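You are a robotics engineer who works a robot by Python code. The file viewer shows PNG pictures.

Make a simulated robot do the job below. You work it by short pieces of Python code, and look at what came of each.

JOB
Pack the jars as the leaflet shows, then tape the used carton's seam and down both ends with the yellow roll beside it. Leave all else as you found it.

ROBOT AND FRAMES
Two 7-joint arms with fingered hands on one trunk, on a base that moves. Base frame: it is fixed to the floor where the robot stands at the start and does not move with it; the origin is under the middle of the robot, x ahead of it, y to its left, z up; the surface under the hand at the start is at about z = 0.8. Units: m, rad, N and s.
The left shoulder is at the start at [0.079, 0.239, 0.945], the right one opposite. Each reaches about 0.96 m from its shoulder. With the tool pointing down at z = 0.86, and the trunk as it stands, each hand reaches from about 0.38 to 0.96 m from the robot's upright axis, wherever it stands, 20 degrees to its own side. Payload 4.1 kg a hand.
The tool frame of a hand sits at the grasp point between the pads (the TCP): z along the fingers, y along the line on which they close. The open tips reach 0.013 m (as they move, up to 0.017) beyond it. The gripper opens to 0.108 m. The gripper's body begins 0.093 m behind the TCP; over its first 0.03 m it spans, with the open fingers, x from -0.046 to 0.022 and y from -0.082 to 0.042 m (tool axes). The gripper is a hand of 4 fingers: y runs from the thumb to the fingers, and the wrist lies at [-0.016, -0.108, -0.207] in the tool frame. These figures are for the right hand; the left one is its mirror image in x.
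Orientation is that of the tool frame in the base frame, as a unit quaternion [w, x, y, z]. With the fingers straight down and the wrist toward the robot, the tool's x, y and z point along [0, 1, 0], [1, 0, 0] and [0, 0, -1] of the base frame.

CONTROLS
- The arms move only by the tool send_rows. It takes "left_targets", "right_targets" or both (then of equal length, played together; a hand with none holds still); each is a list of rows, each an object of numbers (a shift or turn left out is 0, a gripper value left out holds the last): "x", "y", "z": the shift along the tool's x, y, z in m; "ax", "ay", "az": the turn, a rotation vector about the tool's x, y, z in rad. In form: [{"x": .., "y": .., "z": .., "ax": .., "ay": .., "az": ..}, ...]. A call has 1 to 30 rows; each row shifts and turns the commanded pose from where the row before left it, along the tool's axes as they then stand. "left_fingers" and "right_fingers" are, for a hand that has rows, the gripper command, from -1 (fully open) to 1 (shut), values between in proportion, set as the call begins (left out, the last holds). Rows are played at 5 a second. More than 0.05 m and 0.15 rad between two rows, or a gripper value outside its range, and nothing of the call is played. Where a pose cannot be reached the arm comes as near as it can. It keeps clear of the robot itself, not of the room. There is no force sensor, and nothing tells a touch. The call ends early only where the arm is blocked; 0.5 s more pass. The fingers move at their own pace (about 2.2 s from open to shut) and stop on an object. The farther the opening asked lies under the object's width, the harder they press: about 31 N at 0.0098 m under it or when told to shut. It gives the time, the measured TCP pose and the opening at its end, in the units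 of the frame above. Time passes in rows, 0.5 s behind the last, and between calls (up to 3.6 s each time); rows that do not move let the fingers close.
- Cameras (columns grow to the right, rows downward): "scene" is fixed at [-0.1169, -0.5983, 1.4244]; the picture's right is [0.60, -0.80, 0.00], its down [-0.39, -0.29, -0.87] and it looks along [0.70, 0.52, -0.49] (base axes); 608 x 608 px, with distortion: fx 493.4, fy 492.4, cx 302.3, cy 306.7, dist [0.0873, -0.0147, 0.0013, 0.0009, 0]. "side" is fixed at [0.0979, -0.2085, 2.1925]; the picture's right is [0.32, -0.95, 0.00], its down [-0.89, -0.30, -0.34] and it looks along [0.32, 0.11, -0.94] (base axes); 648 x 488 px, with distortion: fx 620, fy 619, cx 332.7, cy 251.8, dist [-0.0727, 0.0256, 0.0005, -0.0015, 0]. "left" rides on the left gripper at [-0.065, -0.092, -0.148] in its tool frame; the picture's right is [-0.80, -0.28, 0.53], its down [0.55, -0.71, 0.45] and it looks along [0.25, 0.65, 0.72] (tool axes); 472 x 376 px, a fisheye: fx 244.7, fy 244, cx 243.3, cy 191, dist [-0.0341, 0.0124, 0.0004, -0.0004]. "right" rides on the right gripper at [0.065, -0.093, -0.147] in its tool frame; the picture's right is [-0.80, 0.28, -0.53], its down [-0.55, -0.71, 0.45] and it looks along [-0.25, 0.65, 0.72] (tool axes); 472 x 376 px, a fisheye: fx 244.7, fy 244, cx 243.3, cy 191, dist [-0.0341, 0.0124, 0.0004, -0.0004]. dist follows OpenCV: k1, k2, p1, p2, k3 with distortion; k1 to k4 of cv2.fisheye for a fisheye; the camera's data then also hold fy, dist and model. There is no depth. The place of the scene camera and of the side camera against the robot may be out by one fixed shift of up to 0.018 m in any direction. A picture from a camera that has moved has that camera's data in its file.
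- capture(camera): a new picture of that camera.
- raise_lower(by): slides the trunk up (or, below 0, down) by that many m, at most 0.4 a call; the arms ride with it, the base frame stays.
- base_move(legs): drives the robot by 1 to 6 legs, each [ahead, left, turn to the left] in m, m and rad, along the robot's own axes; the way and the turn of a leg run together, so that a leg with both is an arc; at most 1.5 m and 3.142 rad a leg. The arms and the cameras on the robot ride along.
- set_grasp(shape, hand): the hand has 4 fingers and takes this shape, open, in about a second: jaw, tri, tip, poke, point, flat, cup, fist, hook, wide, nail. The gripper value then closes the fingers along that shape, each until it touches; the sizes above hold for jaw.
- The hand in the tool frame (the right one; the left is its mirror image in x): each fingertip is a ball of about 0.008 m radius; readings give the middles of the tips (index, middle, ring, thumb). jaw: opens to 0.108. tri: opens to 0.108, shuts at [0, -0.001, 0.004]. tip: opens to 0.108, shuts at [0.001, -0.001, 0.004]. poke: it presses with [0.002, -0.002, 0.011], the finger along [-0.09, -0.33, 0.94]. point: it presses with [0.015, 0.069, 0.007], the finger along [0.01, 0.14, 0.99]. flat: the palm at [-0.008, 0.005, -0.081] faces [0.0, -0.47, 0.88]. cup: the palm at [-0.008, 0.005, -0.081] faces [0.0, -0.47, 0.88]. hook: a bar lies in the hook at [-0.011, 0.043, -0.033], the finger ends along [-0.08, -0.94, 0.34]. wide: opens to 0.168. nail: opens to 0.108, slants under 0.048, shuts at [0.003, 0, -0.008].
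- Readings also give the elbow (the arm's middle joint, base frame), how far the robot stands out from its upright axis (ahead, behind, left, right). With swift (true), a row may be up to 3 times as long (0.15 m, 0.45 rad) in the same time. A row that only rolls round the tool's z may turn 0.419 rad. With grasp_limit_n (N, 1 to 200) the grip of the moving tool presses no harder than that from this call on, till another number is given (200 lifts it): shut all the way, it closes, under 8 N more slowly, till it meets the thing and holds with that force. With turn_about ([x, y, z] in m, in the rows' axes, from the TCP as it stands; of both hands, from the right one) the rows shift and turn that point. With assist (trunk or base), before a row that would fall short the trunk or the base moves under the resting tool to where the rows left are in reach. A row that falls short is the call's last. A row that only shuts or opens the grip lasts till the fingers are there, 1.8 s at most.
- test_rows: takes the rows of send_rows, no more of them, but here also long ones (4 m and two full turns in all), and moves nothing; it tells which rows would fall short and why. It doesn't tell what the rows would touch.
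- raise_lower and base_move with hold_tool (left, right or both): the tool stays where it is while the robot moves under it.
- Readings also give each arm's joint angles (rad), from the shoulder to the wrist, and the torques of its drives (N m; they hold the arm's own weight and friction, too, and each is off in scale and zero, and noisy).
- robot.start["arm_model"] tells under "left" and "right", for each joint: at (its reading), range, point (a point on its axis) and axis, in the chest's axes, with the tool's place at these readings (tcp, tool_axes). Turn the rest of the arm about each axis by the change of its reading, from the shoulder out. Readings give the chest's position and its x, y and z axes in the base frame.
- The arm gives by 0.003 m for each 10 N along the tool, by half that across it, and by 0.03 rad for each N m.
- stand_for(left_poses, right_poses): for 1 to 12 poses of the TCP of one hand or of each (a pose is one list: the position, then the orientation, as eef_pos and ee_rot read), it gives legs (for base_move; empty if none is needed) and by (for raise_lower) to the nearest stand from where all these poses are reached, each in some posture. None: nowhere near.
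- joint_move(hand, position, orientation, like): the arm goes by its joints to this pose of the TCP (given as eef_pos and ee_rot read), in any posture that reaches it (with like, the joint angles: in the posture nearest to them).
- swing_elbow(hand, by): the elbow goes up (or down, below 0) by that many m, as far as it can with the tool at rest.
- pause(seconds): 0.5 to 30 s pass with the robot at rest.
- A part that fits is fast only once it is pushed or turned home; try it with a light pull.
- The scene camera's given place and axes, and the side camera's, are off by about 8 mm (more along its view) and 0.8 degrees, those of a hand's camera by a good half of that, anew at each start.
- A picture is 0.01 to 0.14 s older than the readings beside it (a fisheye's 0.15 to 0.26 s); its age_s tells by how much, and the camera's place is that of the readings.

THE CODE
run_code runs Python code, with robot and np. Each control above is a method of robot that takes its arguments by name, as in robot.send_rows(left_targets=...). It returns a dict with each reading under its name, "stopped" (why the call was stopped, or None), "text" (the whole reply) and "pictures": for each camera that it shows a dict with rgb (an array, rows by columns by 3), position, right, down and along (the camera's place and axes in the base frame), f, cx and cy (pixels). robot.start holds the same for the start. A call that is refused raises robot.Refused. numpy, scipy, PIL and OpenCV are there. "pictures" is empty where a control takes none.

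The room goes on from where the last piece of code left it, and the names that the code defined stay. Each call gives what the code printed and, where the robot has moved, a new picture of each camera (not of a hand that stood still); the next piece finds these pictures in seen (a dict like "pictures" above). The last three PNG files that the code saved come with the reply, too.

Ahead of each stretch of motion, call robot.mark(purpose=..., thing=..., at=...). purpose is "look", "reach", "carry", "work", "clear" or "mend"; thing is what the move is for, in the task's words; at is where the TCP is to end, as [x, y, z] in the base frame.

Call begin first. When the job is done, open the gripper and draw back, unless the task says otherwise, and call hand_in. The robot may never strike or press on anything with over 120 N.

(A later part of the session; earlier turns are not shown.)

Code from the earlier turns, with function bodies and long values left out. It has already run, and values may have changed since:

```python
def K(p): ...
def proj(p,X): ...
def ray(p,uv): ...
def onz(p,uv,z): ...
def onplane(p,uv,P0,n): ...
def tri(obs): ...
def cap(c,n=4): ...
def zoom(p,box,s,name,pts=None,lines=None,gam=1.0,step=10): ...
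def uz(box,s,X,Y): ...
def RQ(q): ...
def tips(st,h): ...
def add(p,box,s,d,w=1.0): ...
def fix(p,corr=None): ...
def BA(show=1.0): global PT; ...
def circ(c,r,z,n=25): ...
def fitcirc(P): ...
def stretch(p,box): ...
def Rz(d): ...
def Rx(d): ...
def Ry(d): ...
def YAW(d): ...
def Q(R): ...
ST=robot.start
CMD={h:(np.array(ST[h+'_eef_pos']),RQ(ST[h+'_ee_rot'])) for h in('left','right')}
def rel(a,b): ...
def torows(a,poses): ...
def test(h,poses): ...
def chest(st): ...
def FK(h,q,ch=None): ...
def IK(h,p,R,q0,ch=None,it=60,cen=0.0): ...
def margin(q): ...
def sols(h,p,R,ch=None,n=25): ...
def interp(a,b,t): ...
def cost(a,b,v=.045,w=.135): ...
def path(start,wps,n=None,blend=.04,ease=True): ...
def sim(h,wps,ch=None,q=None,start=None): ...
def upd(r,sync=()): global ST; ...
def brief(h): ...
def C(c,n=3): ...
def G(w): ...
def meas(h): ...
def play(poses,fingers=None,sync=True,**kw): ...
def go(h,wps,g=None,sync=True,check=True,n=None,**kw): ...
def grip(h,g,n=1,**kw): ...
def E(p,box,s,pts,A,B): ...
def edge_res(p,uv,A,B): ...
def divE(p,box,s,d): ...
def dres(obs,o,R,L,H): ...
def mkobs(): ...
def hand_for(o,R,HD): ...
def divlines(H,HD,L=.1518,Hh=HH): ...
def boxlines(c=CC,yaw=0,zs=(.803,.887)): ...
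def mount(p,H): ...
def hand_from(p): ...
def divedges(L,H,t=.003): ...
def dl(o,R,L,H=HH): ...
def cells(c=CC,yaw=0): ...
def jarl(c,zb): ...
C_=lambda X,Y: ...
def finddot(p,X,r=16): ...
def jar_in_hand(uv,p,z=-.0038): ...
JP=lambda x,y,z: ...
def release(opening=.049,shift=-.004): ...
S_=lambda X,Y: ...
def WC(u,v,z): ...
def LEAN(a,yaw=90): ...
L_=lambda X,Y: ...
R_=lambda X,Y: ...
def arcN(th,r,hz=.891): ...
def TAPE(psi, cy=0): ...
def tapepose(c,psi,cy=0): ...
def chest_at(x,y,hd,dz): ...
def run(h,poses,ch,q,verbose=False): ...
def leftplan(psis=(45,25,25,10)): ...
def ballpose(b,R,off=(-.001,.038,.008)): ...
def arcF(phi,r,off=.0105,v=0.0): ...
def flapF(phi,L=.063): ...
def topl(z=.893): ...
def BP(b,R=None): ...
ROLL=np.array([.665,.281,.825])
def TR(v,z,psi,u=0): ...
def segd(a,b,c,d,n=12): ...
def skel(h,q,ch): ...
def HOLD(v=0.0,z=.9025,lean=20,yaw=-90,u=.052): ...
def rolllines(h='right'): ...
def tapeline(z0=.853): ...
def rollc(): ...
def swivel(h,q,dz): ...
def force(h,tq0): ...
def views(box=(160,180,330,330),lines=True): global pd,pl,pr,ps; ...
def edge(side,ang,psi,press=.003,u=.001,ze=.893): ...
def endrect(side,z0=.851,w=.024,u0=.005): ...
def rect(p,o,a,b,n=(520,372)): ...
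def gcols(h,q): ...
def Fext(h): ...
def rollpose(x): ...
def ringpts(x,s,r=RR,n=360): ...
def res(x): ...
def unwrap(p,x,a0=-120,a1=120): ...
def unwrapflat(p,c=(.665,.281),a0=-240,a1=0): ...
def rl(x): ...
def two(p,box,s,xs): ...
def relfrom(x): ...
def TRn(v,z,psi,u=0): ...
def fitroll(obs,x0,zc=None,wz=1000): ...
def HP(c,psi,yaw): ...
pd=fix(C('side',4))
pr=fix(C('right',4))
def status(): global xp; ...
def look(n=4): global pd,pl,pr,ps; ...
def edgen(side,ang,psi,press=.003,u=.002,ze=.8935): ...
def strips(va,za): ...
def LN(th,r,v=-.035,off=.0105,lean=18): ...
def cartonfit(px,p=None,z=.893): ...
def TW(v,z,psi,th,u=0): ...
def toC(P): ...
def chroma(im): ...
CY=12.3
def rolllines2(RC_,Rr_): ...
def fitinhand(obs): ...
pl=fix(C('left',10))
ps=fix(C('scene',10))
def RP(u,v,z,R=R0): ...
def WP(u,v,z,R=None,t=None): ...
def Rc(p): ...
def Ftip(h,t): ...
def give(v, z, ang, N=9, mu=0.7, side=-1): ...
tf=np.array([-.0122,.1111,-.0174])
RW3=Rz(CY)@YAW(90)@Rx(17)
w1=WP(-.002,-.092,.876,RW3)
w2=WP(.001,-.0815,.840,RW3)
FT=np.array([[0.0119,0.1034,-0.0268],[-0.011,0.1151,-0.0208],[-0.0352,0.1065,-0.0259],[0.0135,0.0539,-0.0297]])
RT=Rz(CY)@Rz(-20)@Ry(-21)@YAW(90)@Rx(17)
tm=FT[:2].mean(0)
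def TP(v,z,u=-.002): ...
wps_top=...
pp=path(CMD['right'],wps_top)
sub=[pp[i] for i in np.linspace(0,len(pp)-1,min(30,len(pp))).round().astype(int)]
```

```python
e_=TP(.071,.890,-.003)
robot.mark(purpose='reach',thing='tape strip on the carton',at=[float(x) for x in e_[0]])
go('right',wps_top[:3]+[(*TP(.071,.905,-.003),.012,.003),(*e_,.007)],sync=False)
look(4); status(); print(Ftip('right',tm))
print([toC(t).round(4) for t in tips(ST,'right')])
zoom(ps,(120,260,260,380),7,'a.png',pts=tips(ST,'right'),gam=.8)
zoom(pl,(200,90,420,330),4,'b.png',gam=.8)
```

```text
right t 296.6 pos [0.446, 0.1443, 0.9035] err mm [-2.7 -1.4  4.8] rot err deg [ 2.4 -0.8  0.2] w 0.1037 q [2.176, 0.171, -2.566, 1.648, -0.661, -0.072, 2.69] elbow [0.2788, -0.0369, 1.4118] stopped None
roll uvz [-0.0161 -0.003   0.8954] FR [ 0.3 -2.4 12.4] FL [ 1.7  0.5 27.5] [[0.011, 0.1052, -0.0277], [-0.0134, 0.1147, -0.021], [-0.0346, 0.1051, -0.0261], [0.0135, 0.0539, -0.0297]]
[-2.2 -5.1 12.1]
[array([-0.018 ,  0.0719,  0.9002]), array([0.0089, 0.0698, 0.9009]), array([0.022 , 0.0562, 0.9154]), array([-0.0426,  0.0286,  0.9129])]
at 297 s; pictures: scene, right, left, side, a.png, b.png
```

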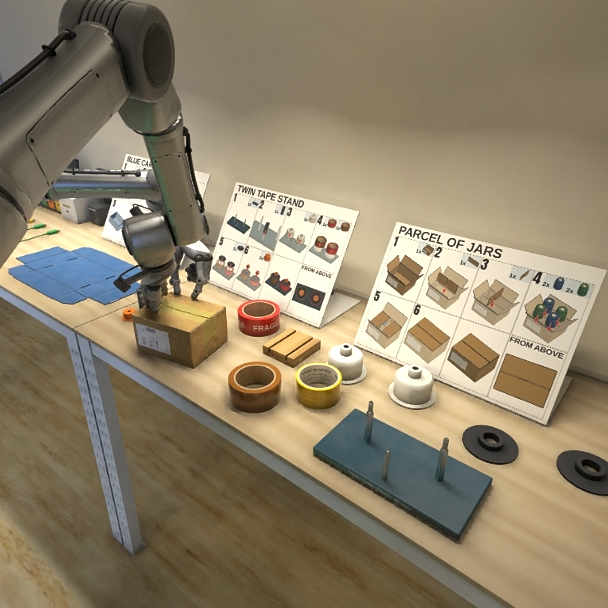

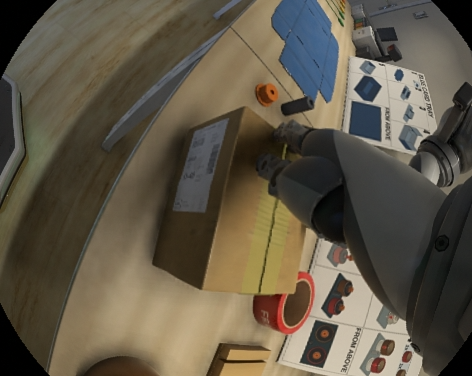

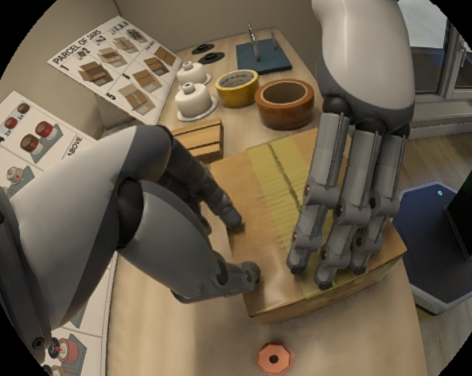

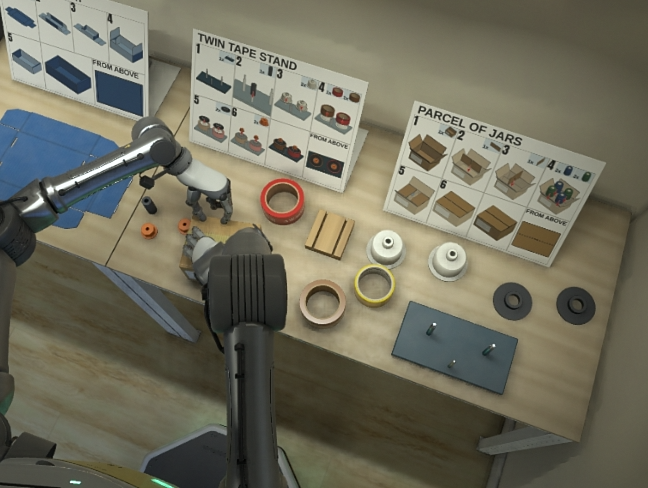

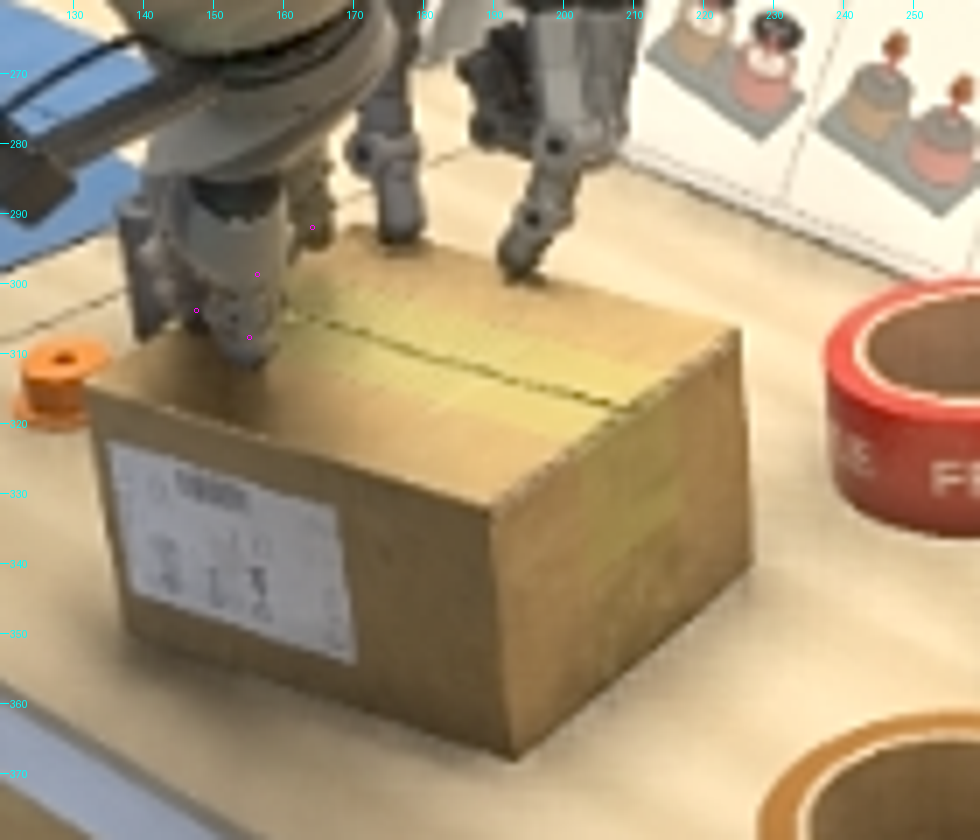

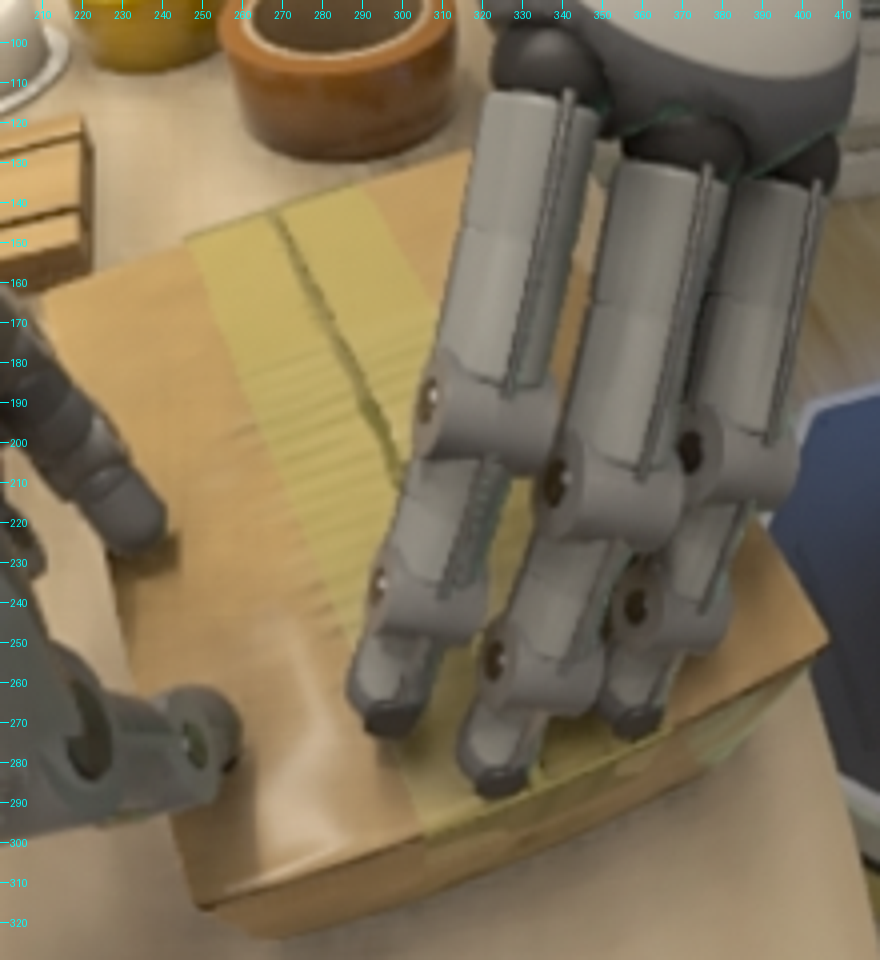

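```python
e_=TP(-.066,.885,-.001)
robot.mark(purpose='work',thing='tape strip on the carton',at=[float(x) for x in e_[0]])
go('right',[(*TP(.069,.885,-.002),.006,.002),(*e_,.014)],sync=False)
look(4); status(); print(Ftip('right',tm))
print([toC(t).round(4) for t in tips(ST,'right')])
zoom(ps,(120,260,260,380),7,'a.png',pts=tips(ST,'right'),gam=.8,lines=[topl(.8945)])
zoom(pl,(200,90,420,330),4,'b.png',gam=.8)
zoom(pd,(130,170,310,310),5,'c.png',gam=.8,lines=[topl(.8945)])
```

```text
right t 299.5 pos [0.4776, 0.0207, 0.9002] err mm [-2.2  8.4  6.5] rot err deg [ 3.6 -0.9  0.5] w 0.0001 q [2.049, 0.492, -2.548, 1.682, -1.096, -0.038, 2.789] elbow [0.3018, -0.1647, 1.4059] stopped None
roll uvz [-0.0117 -0.1302  0.8929] FR [ 1.  13.3 17.8] FL [ 2.4 -3.4 26.9] [[0.0121, 0.1051, -0.027], [-0.0118, 0.114, -0.0214], [-0.0346, 0.1051, -0.0261], [0.0135, 0.0539, -0.0297]]
[ 0.2  8.5 18.7]
[array([-0.0149, -0.0553,  0.8982]), array([ 0.0111, -0.0573,  0.9   ]), array([ 0.026 , -0.0711,  0.9144]), array([-0.0385, -0.099 ,  0.9109])]
at 299 s; pictures: scene, right, side, a.png, b.png, c.png
```

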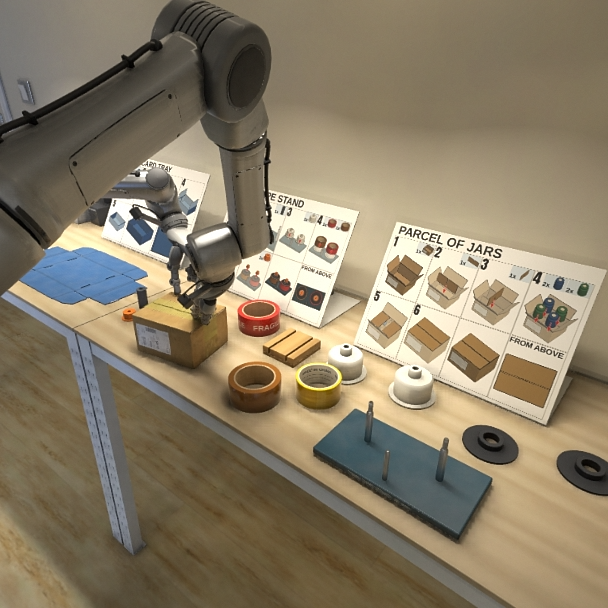

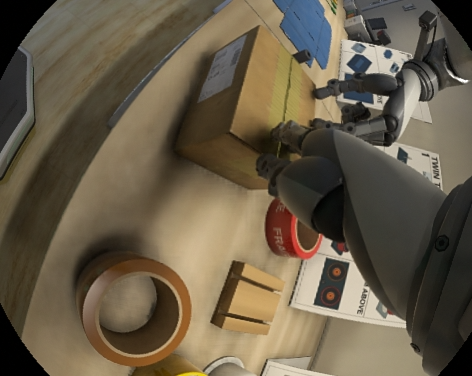

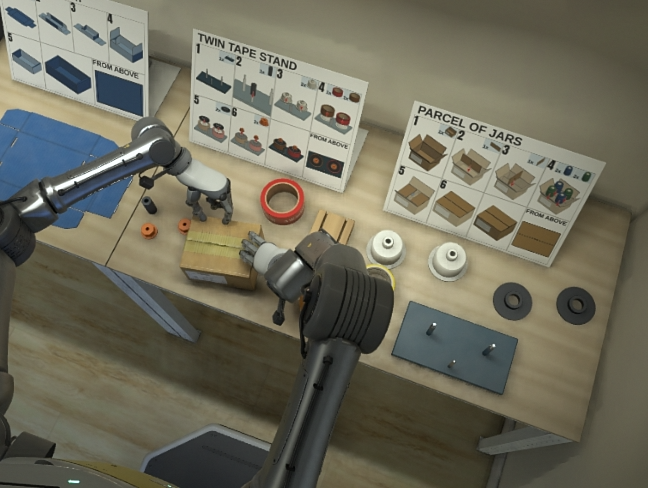

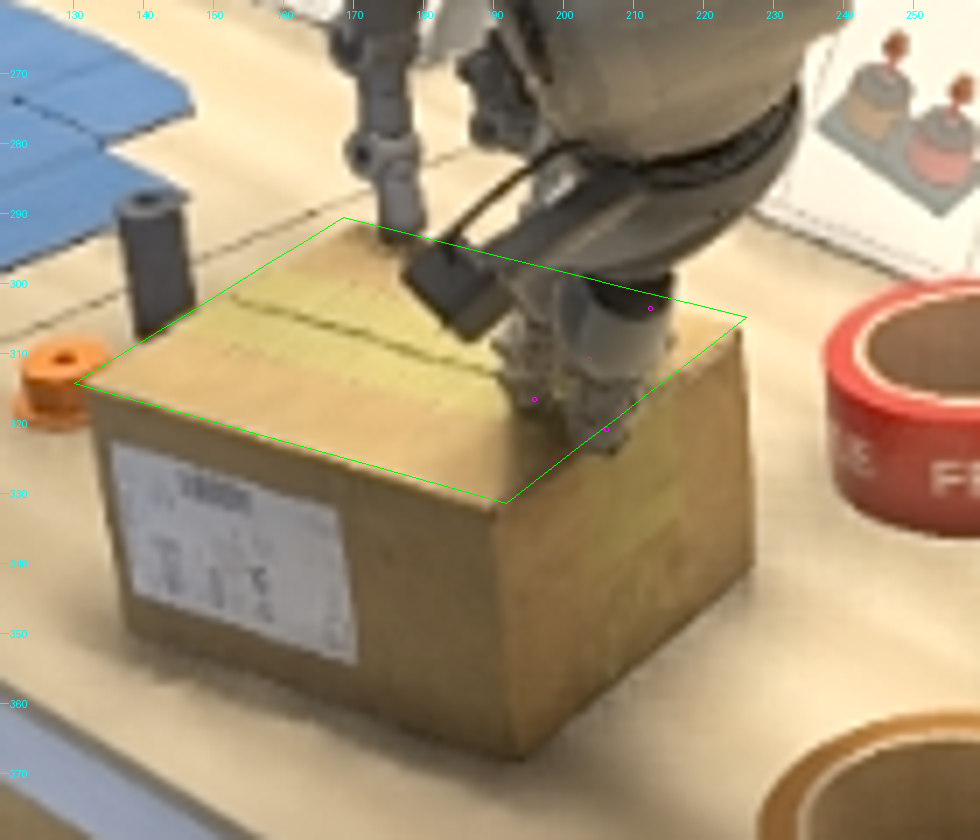

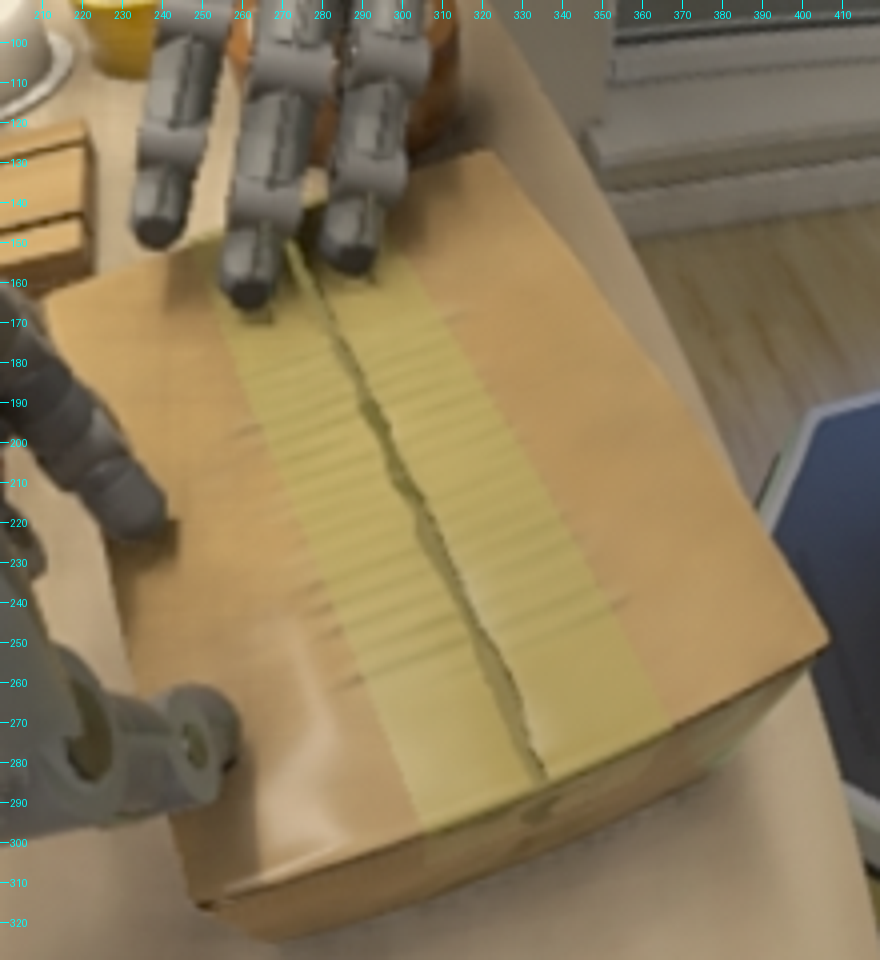

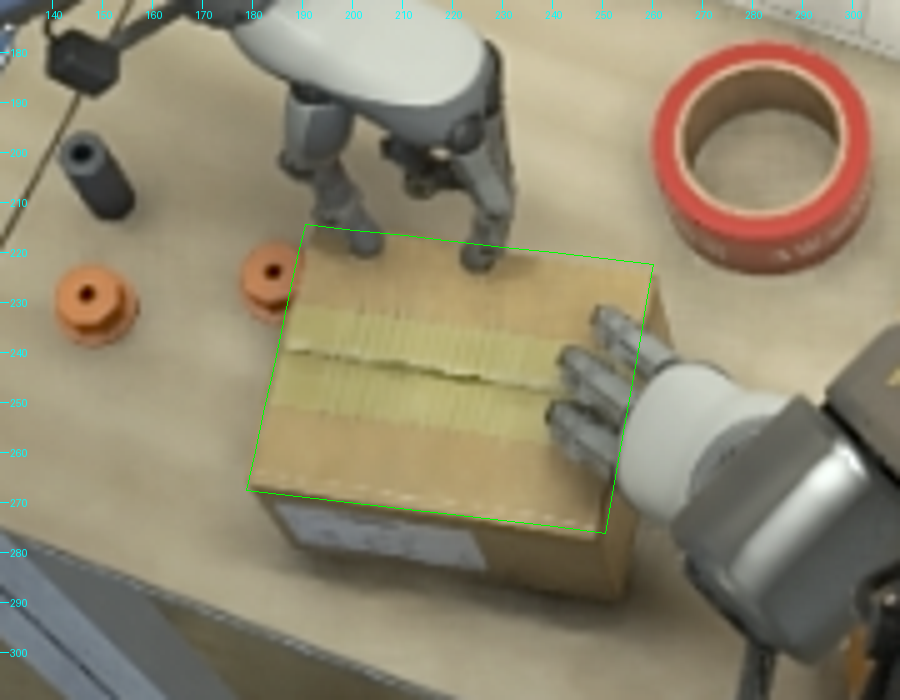

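```python
RL=Rz(CY)@YAW(-90)@Rx(17); tl=np.array([.0122,.1111,-.0174])
def LP(v,z,u=-.002): return WP(u,v,z,RL,tl)
pl_,Rl_=CMD['left']
lw=[(pl_+np.array([0,0,.045]),Rl_,.02,.012),(*LP(.108,.925),.04)]
lp=path(CMD['left'],lw); print(len(lp))
chk=lp+path(lp[-1],[(*LP(.100,.879),.02),(*LP(.085,.878),.02),(*LP(.085,.842),.02)])
t_=robot.test_rows(left_targets=torows(CMD['left'],chk))['text']; print(t_)
assert 'fall short' not in t_
rp=path(CMD['right'],[(*TP(-.055,.882,-.001),.02)],n=2)
robot.mark(purpose='reach',thing='tape strip on the left end of the carton',at=[float(x) for x in lp[-1][0]])
play({'left':[CMD['left']]+lp,'right':rp},sync=False)
r_=upd(robot.set_grasp(shape='flat',hand='left'))
look(4); status(); print(Ftip('right',tm)); print(ST['left_fingertips'])
print([toC(t).round(4) for t in tips(ST,'left')])
zoom(pl,(150,40,400,300),4,'a.png',gam=.7,lines=[topl(.893)])
zoom(pd,(90,170,310,310),4.5,'c.png',gam=.8,lines=[topl(.8945)],pts=tips(ST,'left'))
```

```text
9
every row is in reach
left fingertips at the last pose, as now bent (base frame): [[0.432, 0.354, 0.838], [0.44, 0.369, 0.9], [0.457, 0.373, 0.909], [0.425, 0.401, 0.854]]
left t 302.7 pos [0.4234, 0.4021, 0.9328] err mm [-0.5  3.8 -8. ] rot err deg [-0.3  0.3 -0.4] w 0.034 q [1.107, 1.358, -1.215, 2.016, 1.714, -1.072, -0.52] elbow [0.1535, 0.6419, 1.2383] stopped None
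right t 302.7 pos [0.4757, 0.0261, 0.8999] err mm [-1.8  3.1  9.2] rot err deg [ 5.1 -1.  -0. ] w 0.1036 q [2.058, 0.473, -2.567, 1.688, -1.1, -0.077, 2.833] elbow [0.3056, -0.157, 1.4044] stopped None
roll uvz [-0.0118 -0.1248  0.8932] FR [ 2.6 -1.1 23.9] FL [ 4.1 -3.9 -2.8] [[0.0117, 0.1041, -0.0272], [-0.0124, 0.116, -0.0231], [-0.0346, 0.1051, -0.0261], [0.0135, 0.0539, -0.0297]]
[-1.6 -6.4 23.3]
[[-0.0109, 0.099, -0.0206], [0.0122, 0.1124, -0.019], [0.0356, 0.1014, -0.0213], [-0.0139, 0.0508, -0.0264]]
[array([-0.0257,  0.1223,  0.9239]), array([-0.0027,  0.1098,  0.9183]), array([0.0208, 0.1194, 0.9236]), array([-0.0282,  0.1668,  0.9434])]
at 304 s; pictures: scene, right, left, side, a.png, c.png
```

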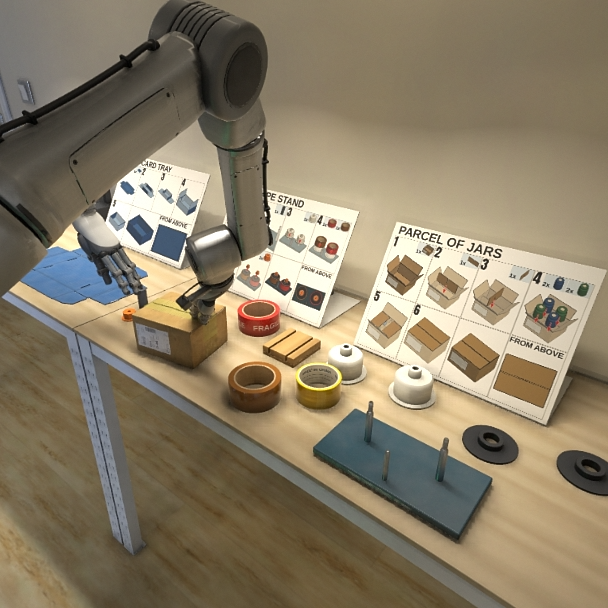

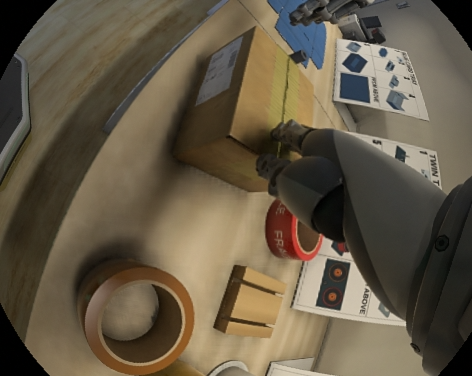

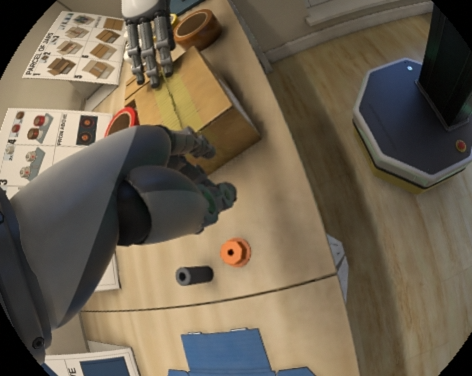

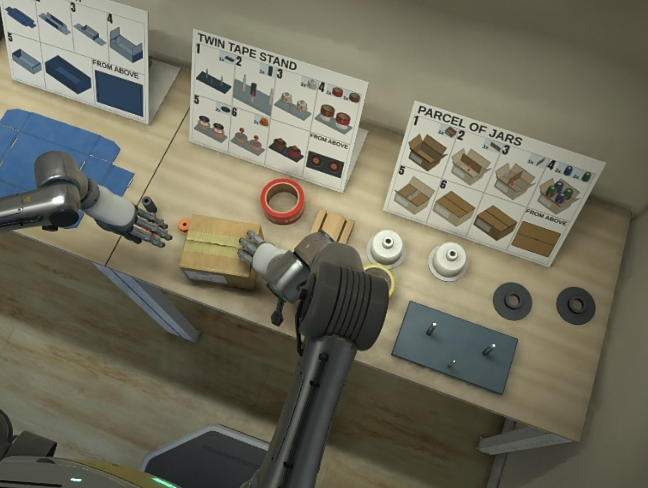

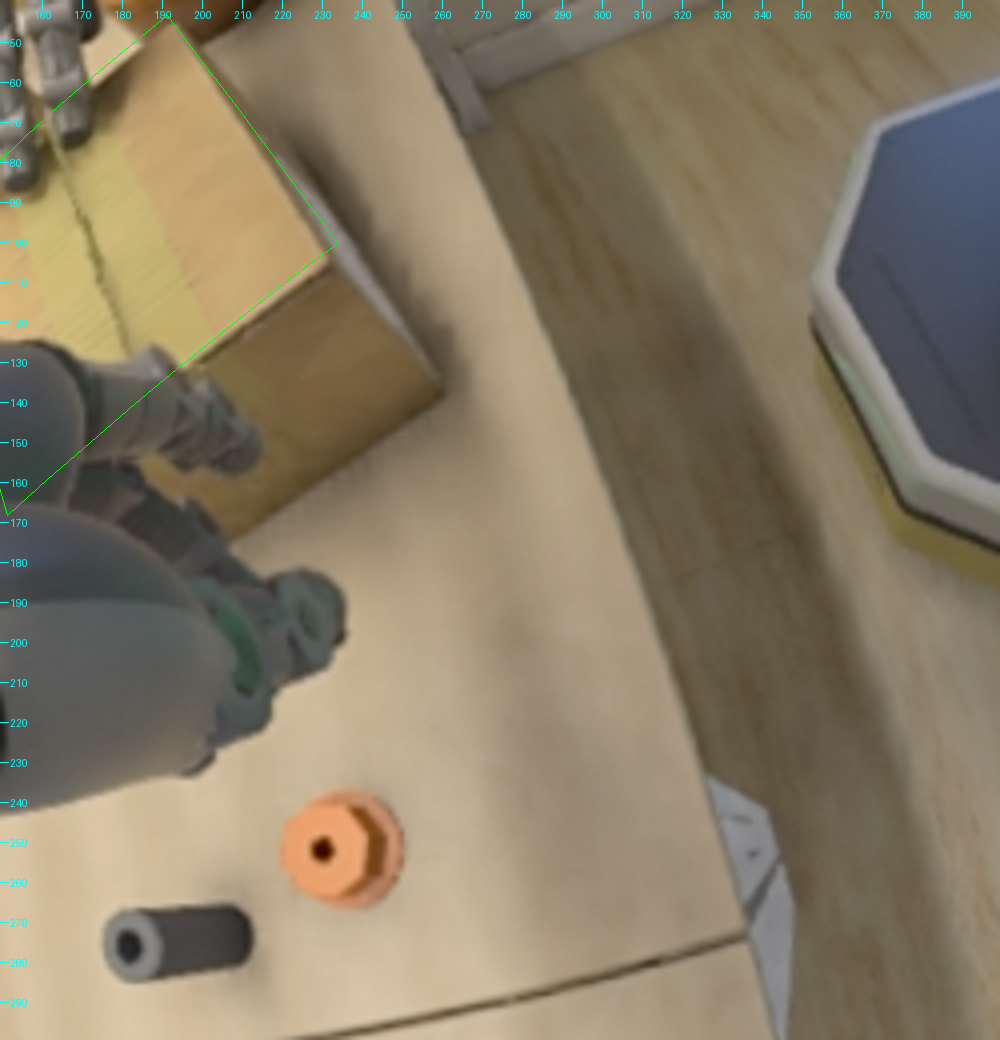

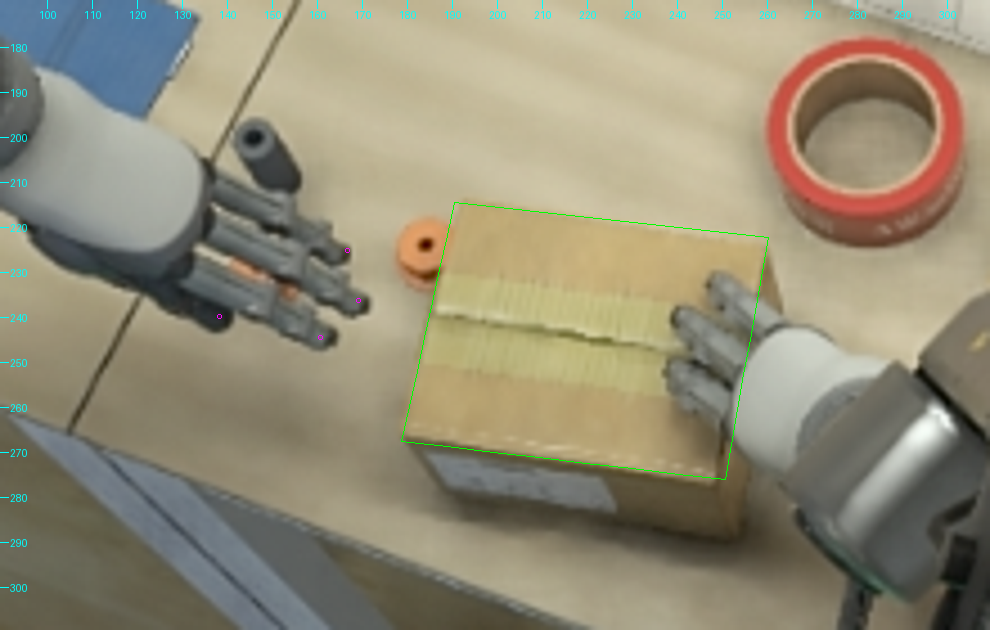

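```python
e_=LP(.0855,.877)
robot.mark(purpose='work',thing='tape strip on the left end of the carton',at=[float(x) for x in e_[0]])
go('left',[(*LP(.103,.880),.022,.006),(*e_,.007)],sync=True)
look(3); print(Ftip('right',tm),Ftip('left',tl)); print(ST['left_fingertips'])
print([toC(t).round(4) for t in tips(ST,'left')])
zoom(pl,(110,40,330,260),4,'a.png',gam=.7)
zoom(pd,(90,170,310,310),4.5,'c.png',gam=.8,lines=[topl(.8945)],pts=tips(ST,'left'))
```

```text
left t 305.3 pos [0.4284, 0.3782, 0.8926] err mm [-0.3  1.9 -0.2] rot err deg [ 0.  -0.1  0.2] w 0.1036 q [1.063, 1.278, -1.246, 2.007, 1.595, -1.021, -0.443] elbow [0.1731, 0.6317, 1.2105] stopped None
[-0.1 -4.2 24.6] [ 2.6 -1.5 -2.9]
[[-0.0125, 0.1042, -0.0272], [0.0102, 0.1094, -0.0147], [0.0352, 0.1046, -0.026], [-0.0143, 0.0541, -0.0291]]
[array([-0.0262,  0.0911,  0.8881]), array([-0.0034,  0.0899,  0.8747]), array([0.0215, 0.0913, 0.887 ]), array([-0.0282,  0.1385,  0.9046])]
at 305 s; pictures: scene, right, left, side, a.png, c.png
```

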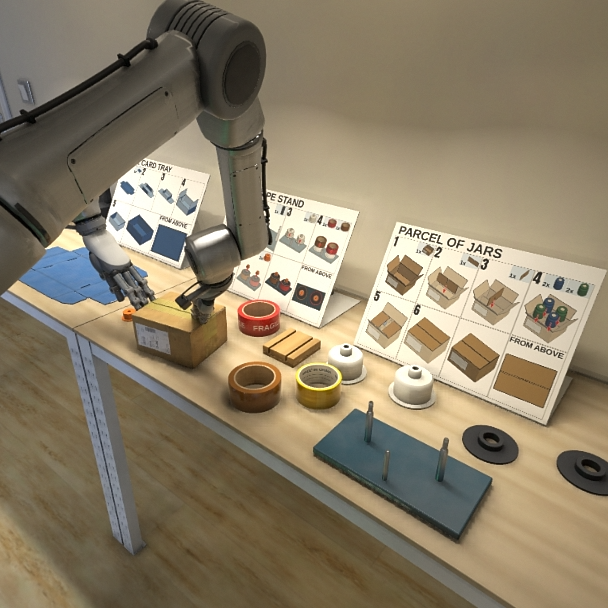

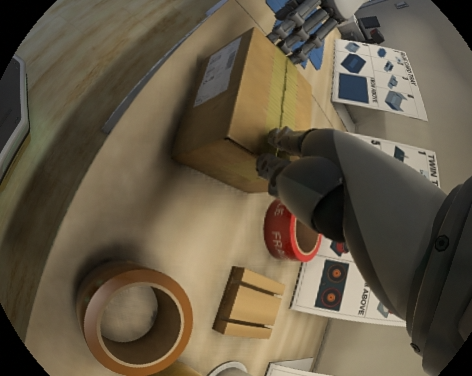

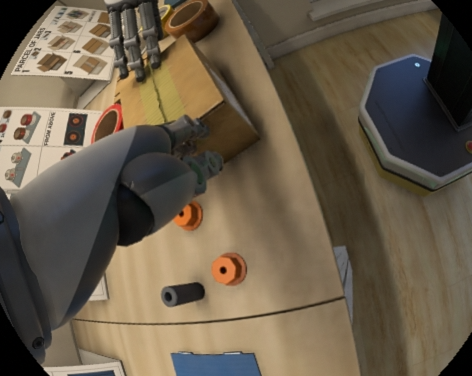

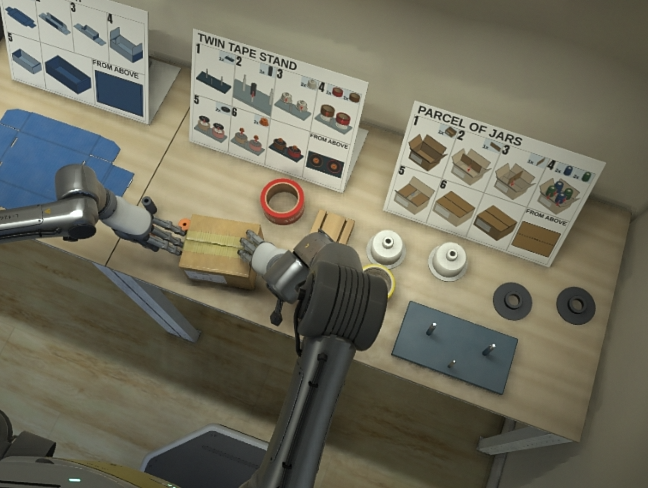

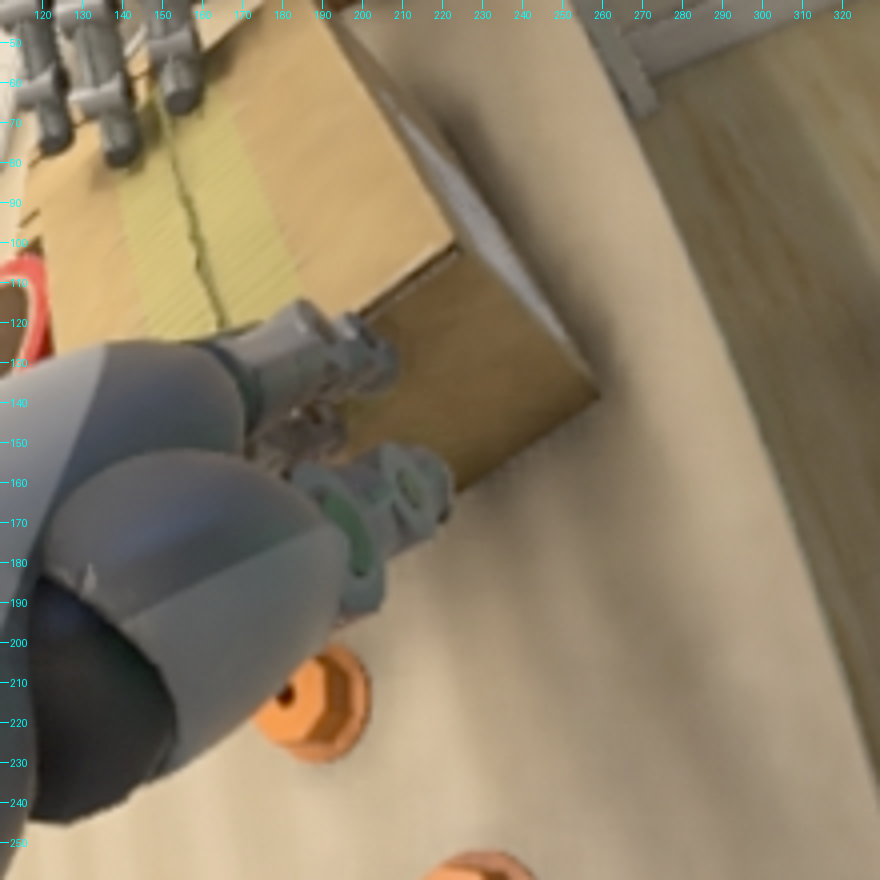

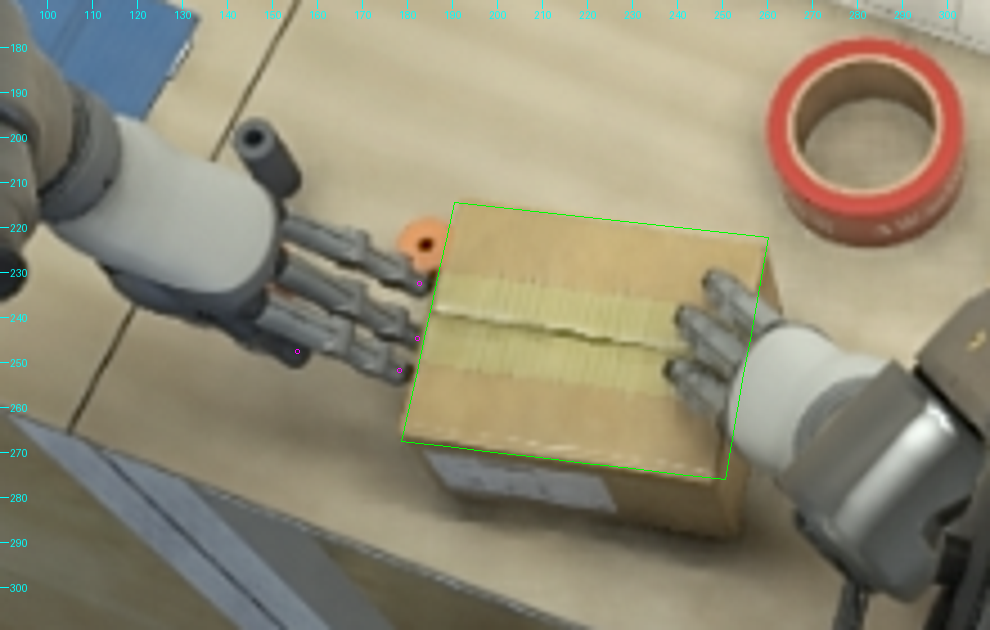

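```python
e_=LP(.0825,.843)
robot.mark(purpose='work',thing='tape strip on the left end of the carton',at=[float(x) for x in e_[0]])
go('left',[(*LP(.0815,.877),.004,.001),(*e_,.007)],sync=False)
look(3); print(Ftip('right',tm),Ftip('left',tl)); print(ST['left_fingertips'])
print([toC(t).round(4) for t in tips(ST,'left')])
zoom(pl,(110,40,330,260),4,'a.png',gam=.7)
zoom(pd,(90,170,310,310),4.5,'c.png',gam=.8,lines=[topl(.8945)],pts=tips(ST,'left'))
```

```text
left t 307.2 pos [0.4298, 0.3771, 0.8605] err mm [0.5 3.7 1.7] rot err deg [-0.8 -0.6  0.7] w 0.1036 q [1.019, 1.243, -1.279, 1.974, 1.538, -0.958, -0.443] elbow [0.1767, 0.6271, 1.1976] stopped None
[-0.6 -4.6 18.6] [ 2.4 12.   4.3]
[[-0.0136, 0.103, -0.0256], [0.0131, 0.1099, -0.0168], [0.0352, 0.1046, -0.026], [-0.0143, 0.0541, -0.0291]]
[array([-0.0251,  0.0912,  0.8566]), array([0.0017, 0.0873, 0.8464]), array([0.0237, 0.0901, 0.8569]), array([-0.0266,  0.1372,  0.8734])]
at 307 s; pictures: scene, left, side, a.png, c.png
```

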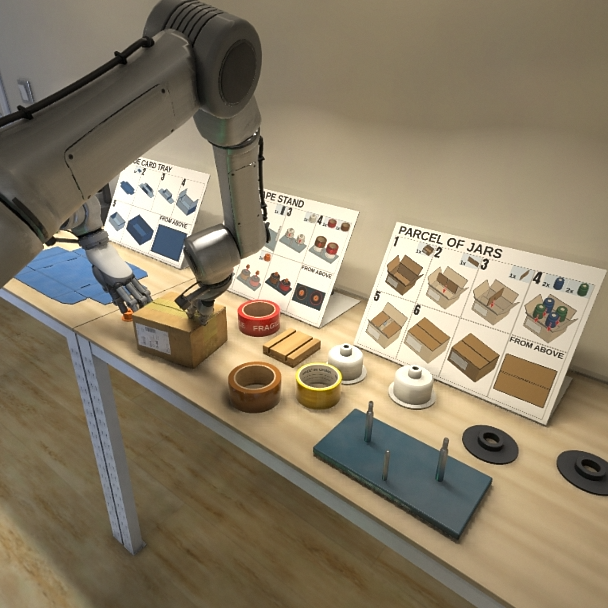

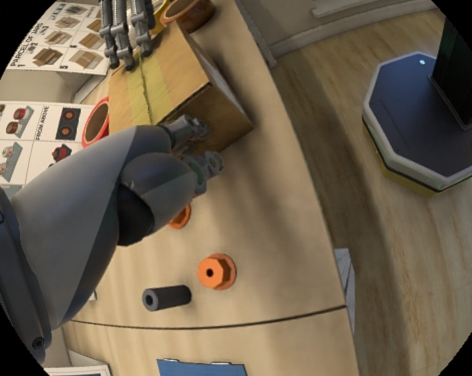

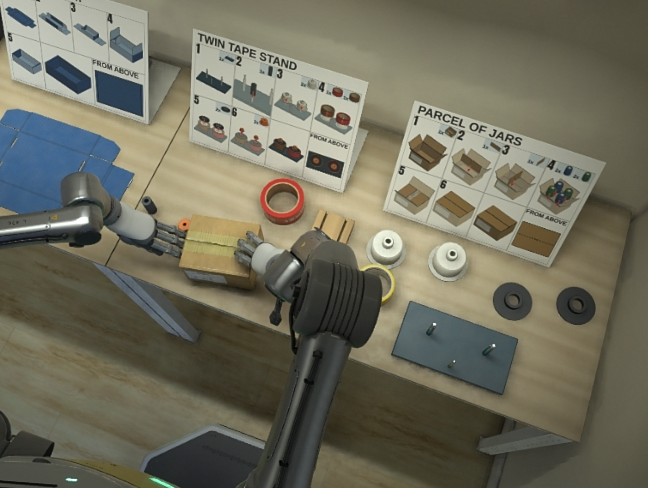

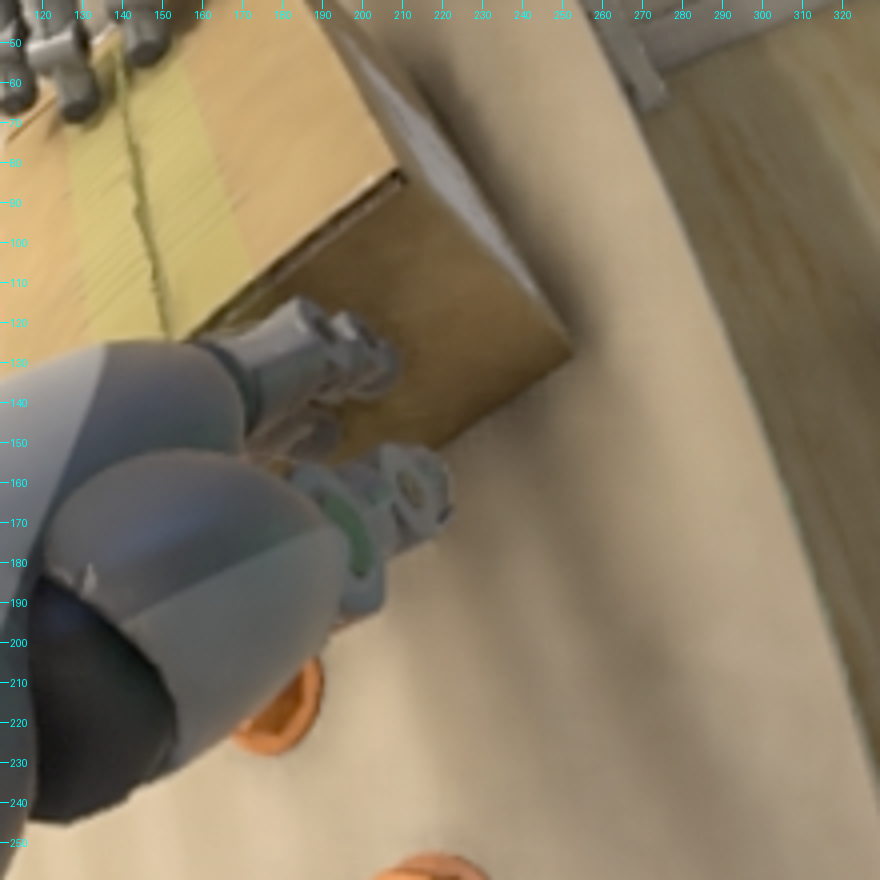

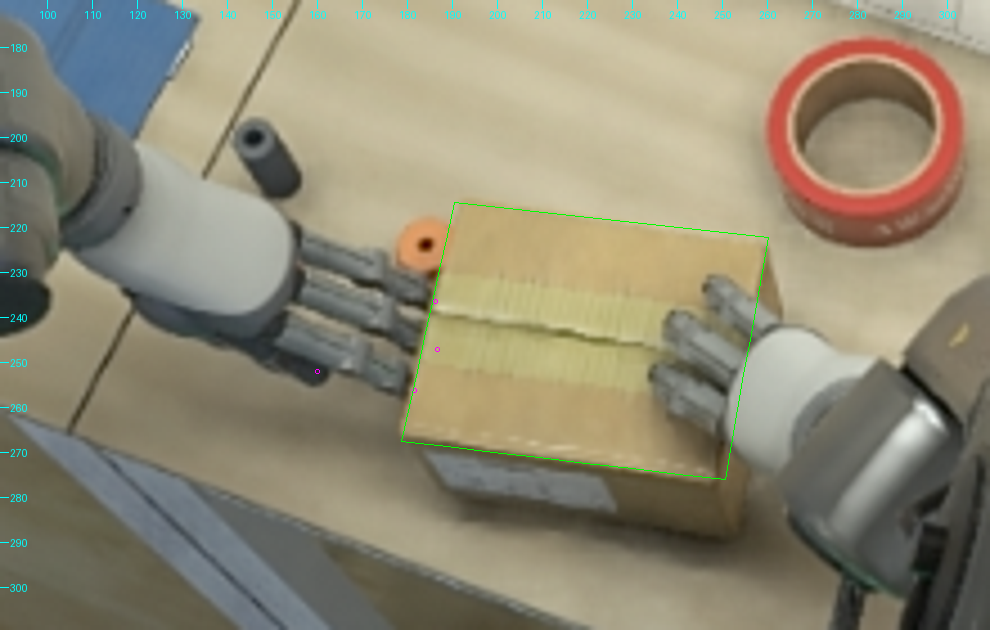

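```python
look(5)
zoom(ps,(285,352,350,417),13,'a.png',lines=[circ((.528,-.163),.045,.849),circ((.528,-.163),.045,.801)],step=5)
zoom(fix(seen['side']),(345,255,405,315),12,'b.png',lines=[circ((.528,-.163),.045,.849)],step=5)
def camfrom(h,pose,base):
    p,R=meas(h); q=dict(base); D=pose[1]@R.T
    q['position']=pose[0]+D@(base['position']-p)
    for k in('right','down','along'): q[k]=D@np.array(base[k])
    return q
for yaw,pos in [(-45,(.37,.50,.99)),(-35,(.36,.50,.99)),(-45,(.39,.53,.97))]:
    c_=camfrom('left',(np.array(pos),YAW(yaw)@Rx(5)),pl); print(yaw,proj(c_,endrect(1,u0=-.002)[:4]).round(0).tolist())
PARK=(np.array([.37,.51,.99]),YAW(-42)@Rx(5))
lw=[(*LP(.105,.85),.015,.006),(*PARK,.04)]
lp=path(CMD['left'],lw); print(len(lp),robot.test_rows(left_targets=torows(CMD['left'],lp))['text'])
RCg=np.array([-.0095,.0415,.004])
def ROLL(c,z,yaw): R=YAW(yaw); return (np.array([c[0],c[1],z])-R@RCg,R)
TC=np.array([.528,-.163]); HOME=np.array([.665,.281])
seq=[TP(-.06,.95),ROLL(TC,.93,8),ROLL(TC,.826,8),ROLL(TC,.94,10),ROLL((.62,.10),.95,22),ROLL(HOME,.94,28),ROLL(HOME,.826,28)]
print(robot.test_rows(right_targets=torows(CMD['right'],seq))['text'])
```

```text
Traceback (most recent call last):
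  File "code175", line 3, in <module>
    zoom(fix(seen['side']),(345,255,405,315),12,'b.png',lines=[circ((.528,-.163),.045,.849)],step=5)
         ~~~^^^^^^^^^^^^^^
  File "code9", line 27, in fix
    c=(corr or CORR)[p['cam']]; R=Rc(p); q=dict(p)
                     ~^^^^^^^
KeyError: 'cam'
at 307 s; pictures: a.png
```

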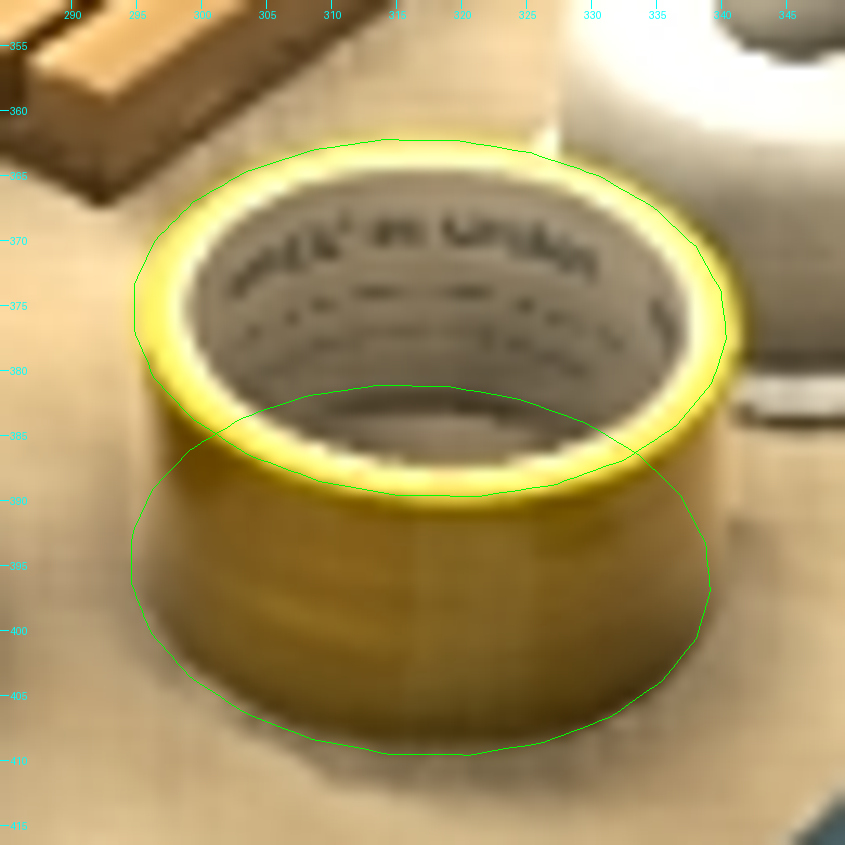

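```python
def camfrom(h,pose,base):
    p,R=meas(h); q=dict(base); D=pose[1]@R.T
    q['position']=pose[0]+D@(base['position']-p)
    for k in('right','down','along'): q[k]=D@np.array(base[k])
    return q
for yaw,pos in [(-45,(.37,.50,.99)),(-35,(.36,.50,.99)),(-45,(.39,.53,.97))]:
    c_=camfrom('left',(np.array(pos),YAW(yaw)@Rx(5)),pl); print(yaw,proj(c_,endrect(1,u0=-.002)[:4]).round(0).tolist())
PARK=(np.array([.37,.51,.99]),YAW(-42)@Rx(5))
lw=[(*LP(.105,.85),.015,.006),(*PARK,.04)]
lp=path(CMD['left'],lw); print(len(lp),robot.test_rows(left_targets=torows(CMD['left'],lp))['text'])
RCg=np.array([-.0095,.0415,.004])
def ROLL(c,z,yaw): R=YAW(yaw); return (np.array([c[0],c[1],z])-R@RCg,R)
TC=np.array([.528,-.1645]); HOME=np.array([.665,.281])
seq=[TP(-.06,.95),ROLL(TC,.93,8),ROLL(TC,.826,8),ROLL(TC,.94,10),ROLL((.62,.10),.95,22),ROLL(HOME,.94,28),ROLL(HOME,.826,28)]
print(robot.test_rows(right_targets=torows(CMD['right'],seq))['text'])
print(robot.start['arm_model']['right'].keys() if isinstance(robot.start['arm_model']['right'],dict) else type(robot.start['arm_model']['right']))
```

```text
-45 [[294.0, 105.0], [285.0, 88.0], [258.0, 94.0], [269.0, 110.0]]
-35 [[314.0, 99.0], [306.0, 82.0], [278.0, 85.0], [288.0, 101.0]]
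-45 [[305.0, 83.0], [296.0, 65.0], [268.0, 72.0], [279.0, 89.0]]
8 every row is in reach
left fingertips at the last pose, as now bent (base frame): [[0.439, 0.429, 1.007], [0.461, 0.444, 0.997], [0.473, 0.463, 1.007], [0.402, 0.46, 1.015]]
right hand would fall short: row 2, 3, 4, 5, 6, 7 (row 2: joint 3, 7 at its end (1 is at the shoulder); short by 0.142 m and 1.03 rad; another posture of the arm reaches the last pose; with assist the robot looks for a place from which the rows are in reach)
right fingertips at the last pose, as now bent (base frame): [[0.709, 0.334, 0.862], [0.729, 0.315, 0.855], [0.731, 0.289, 0.856], [0.663, 0.308, 0.86]]
dict_keys(['at', 'range', 'point', 'axis', 'slides', 'tcp', 'tool_axes'])
at 307 s; pictures: scene, side
```

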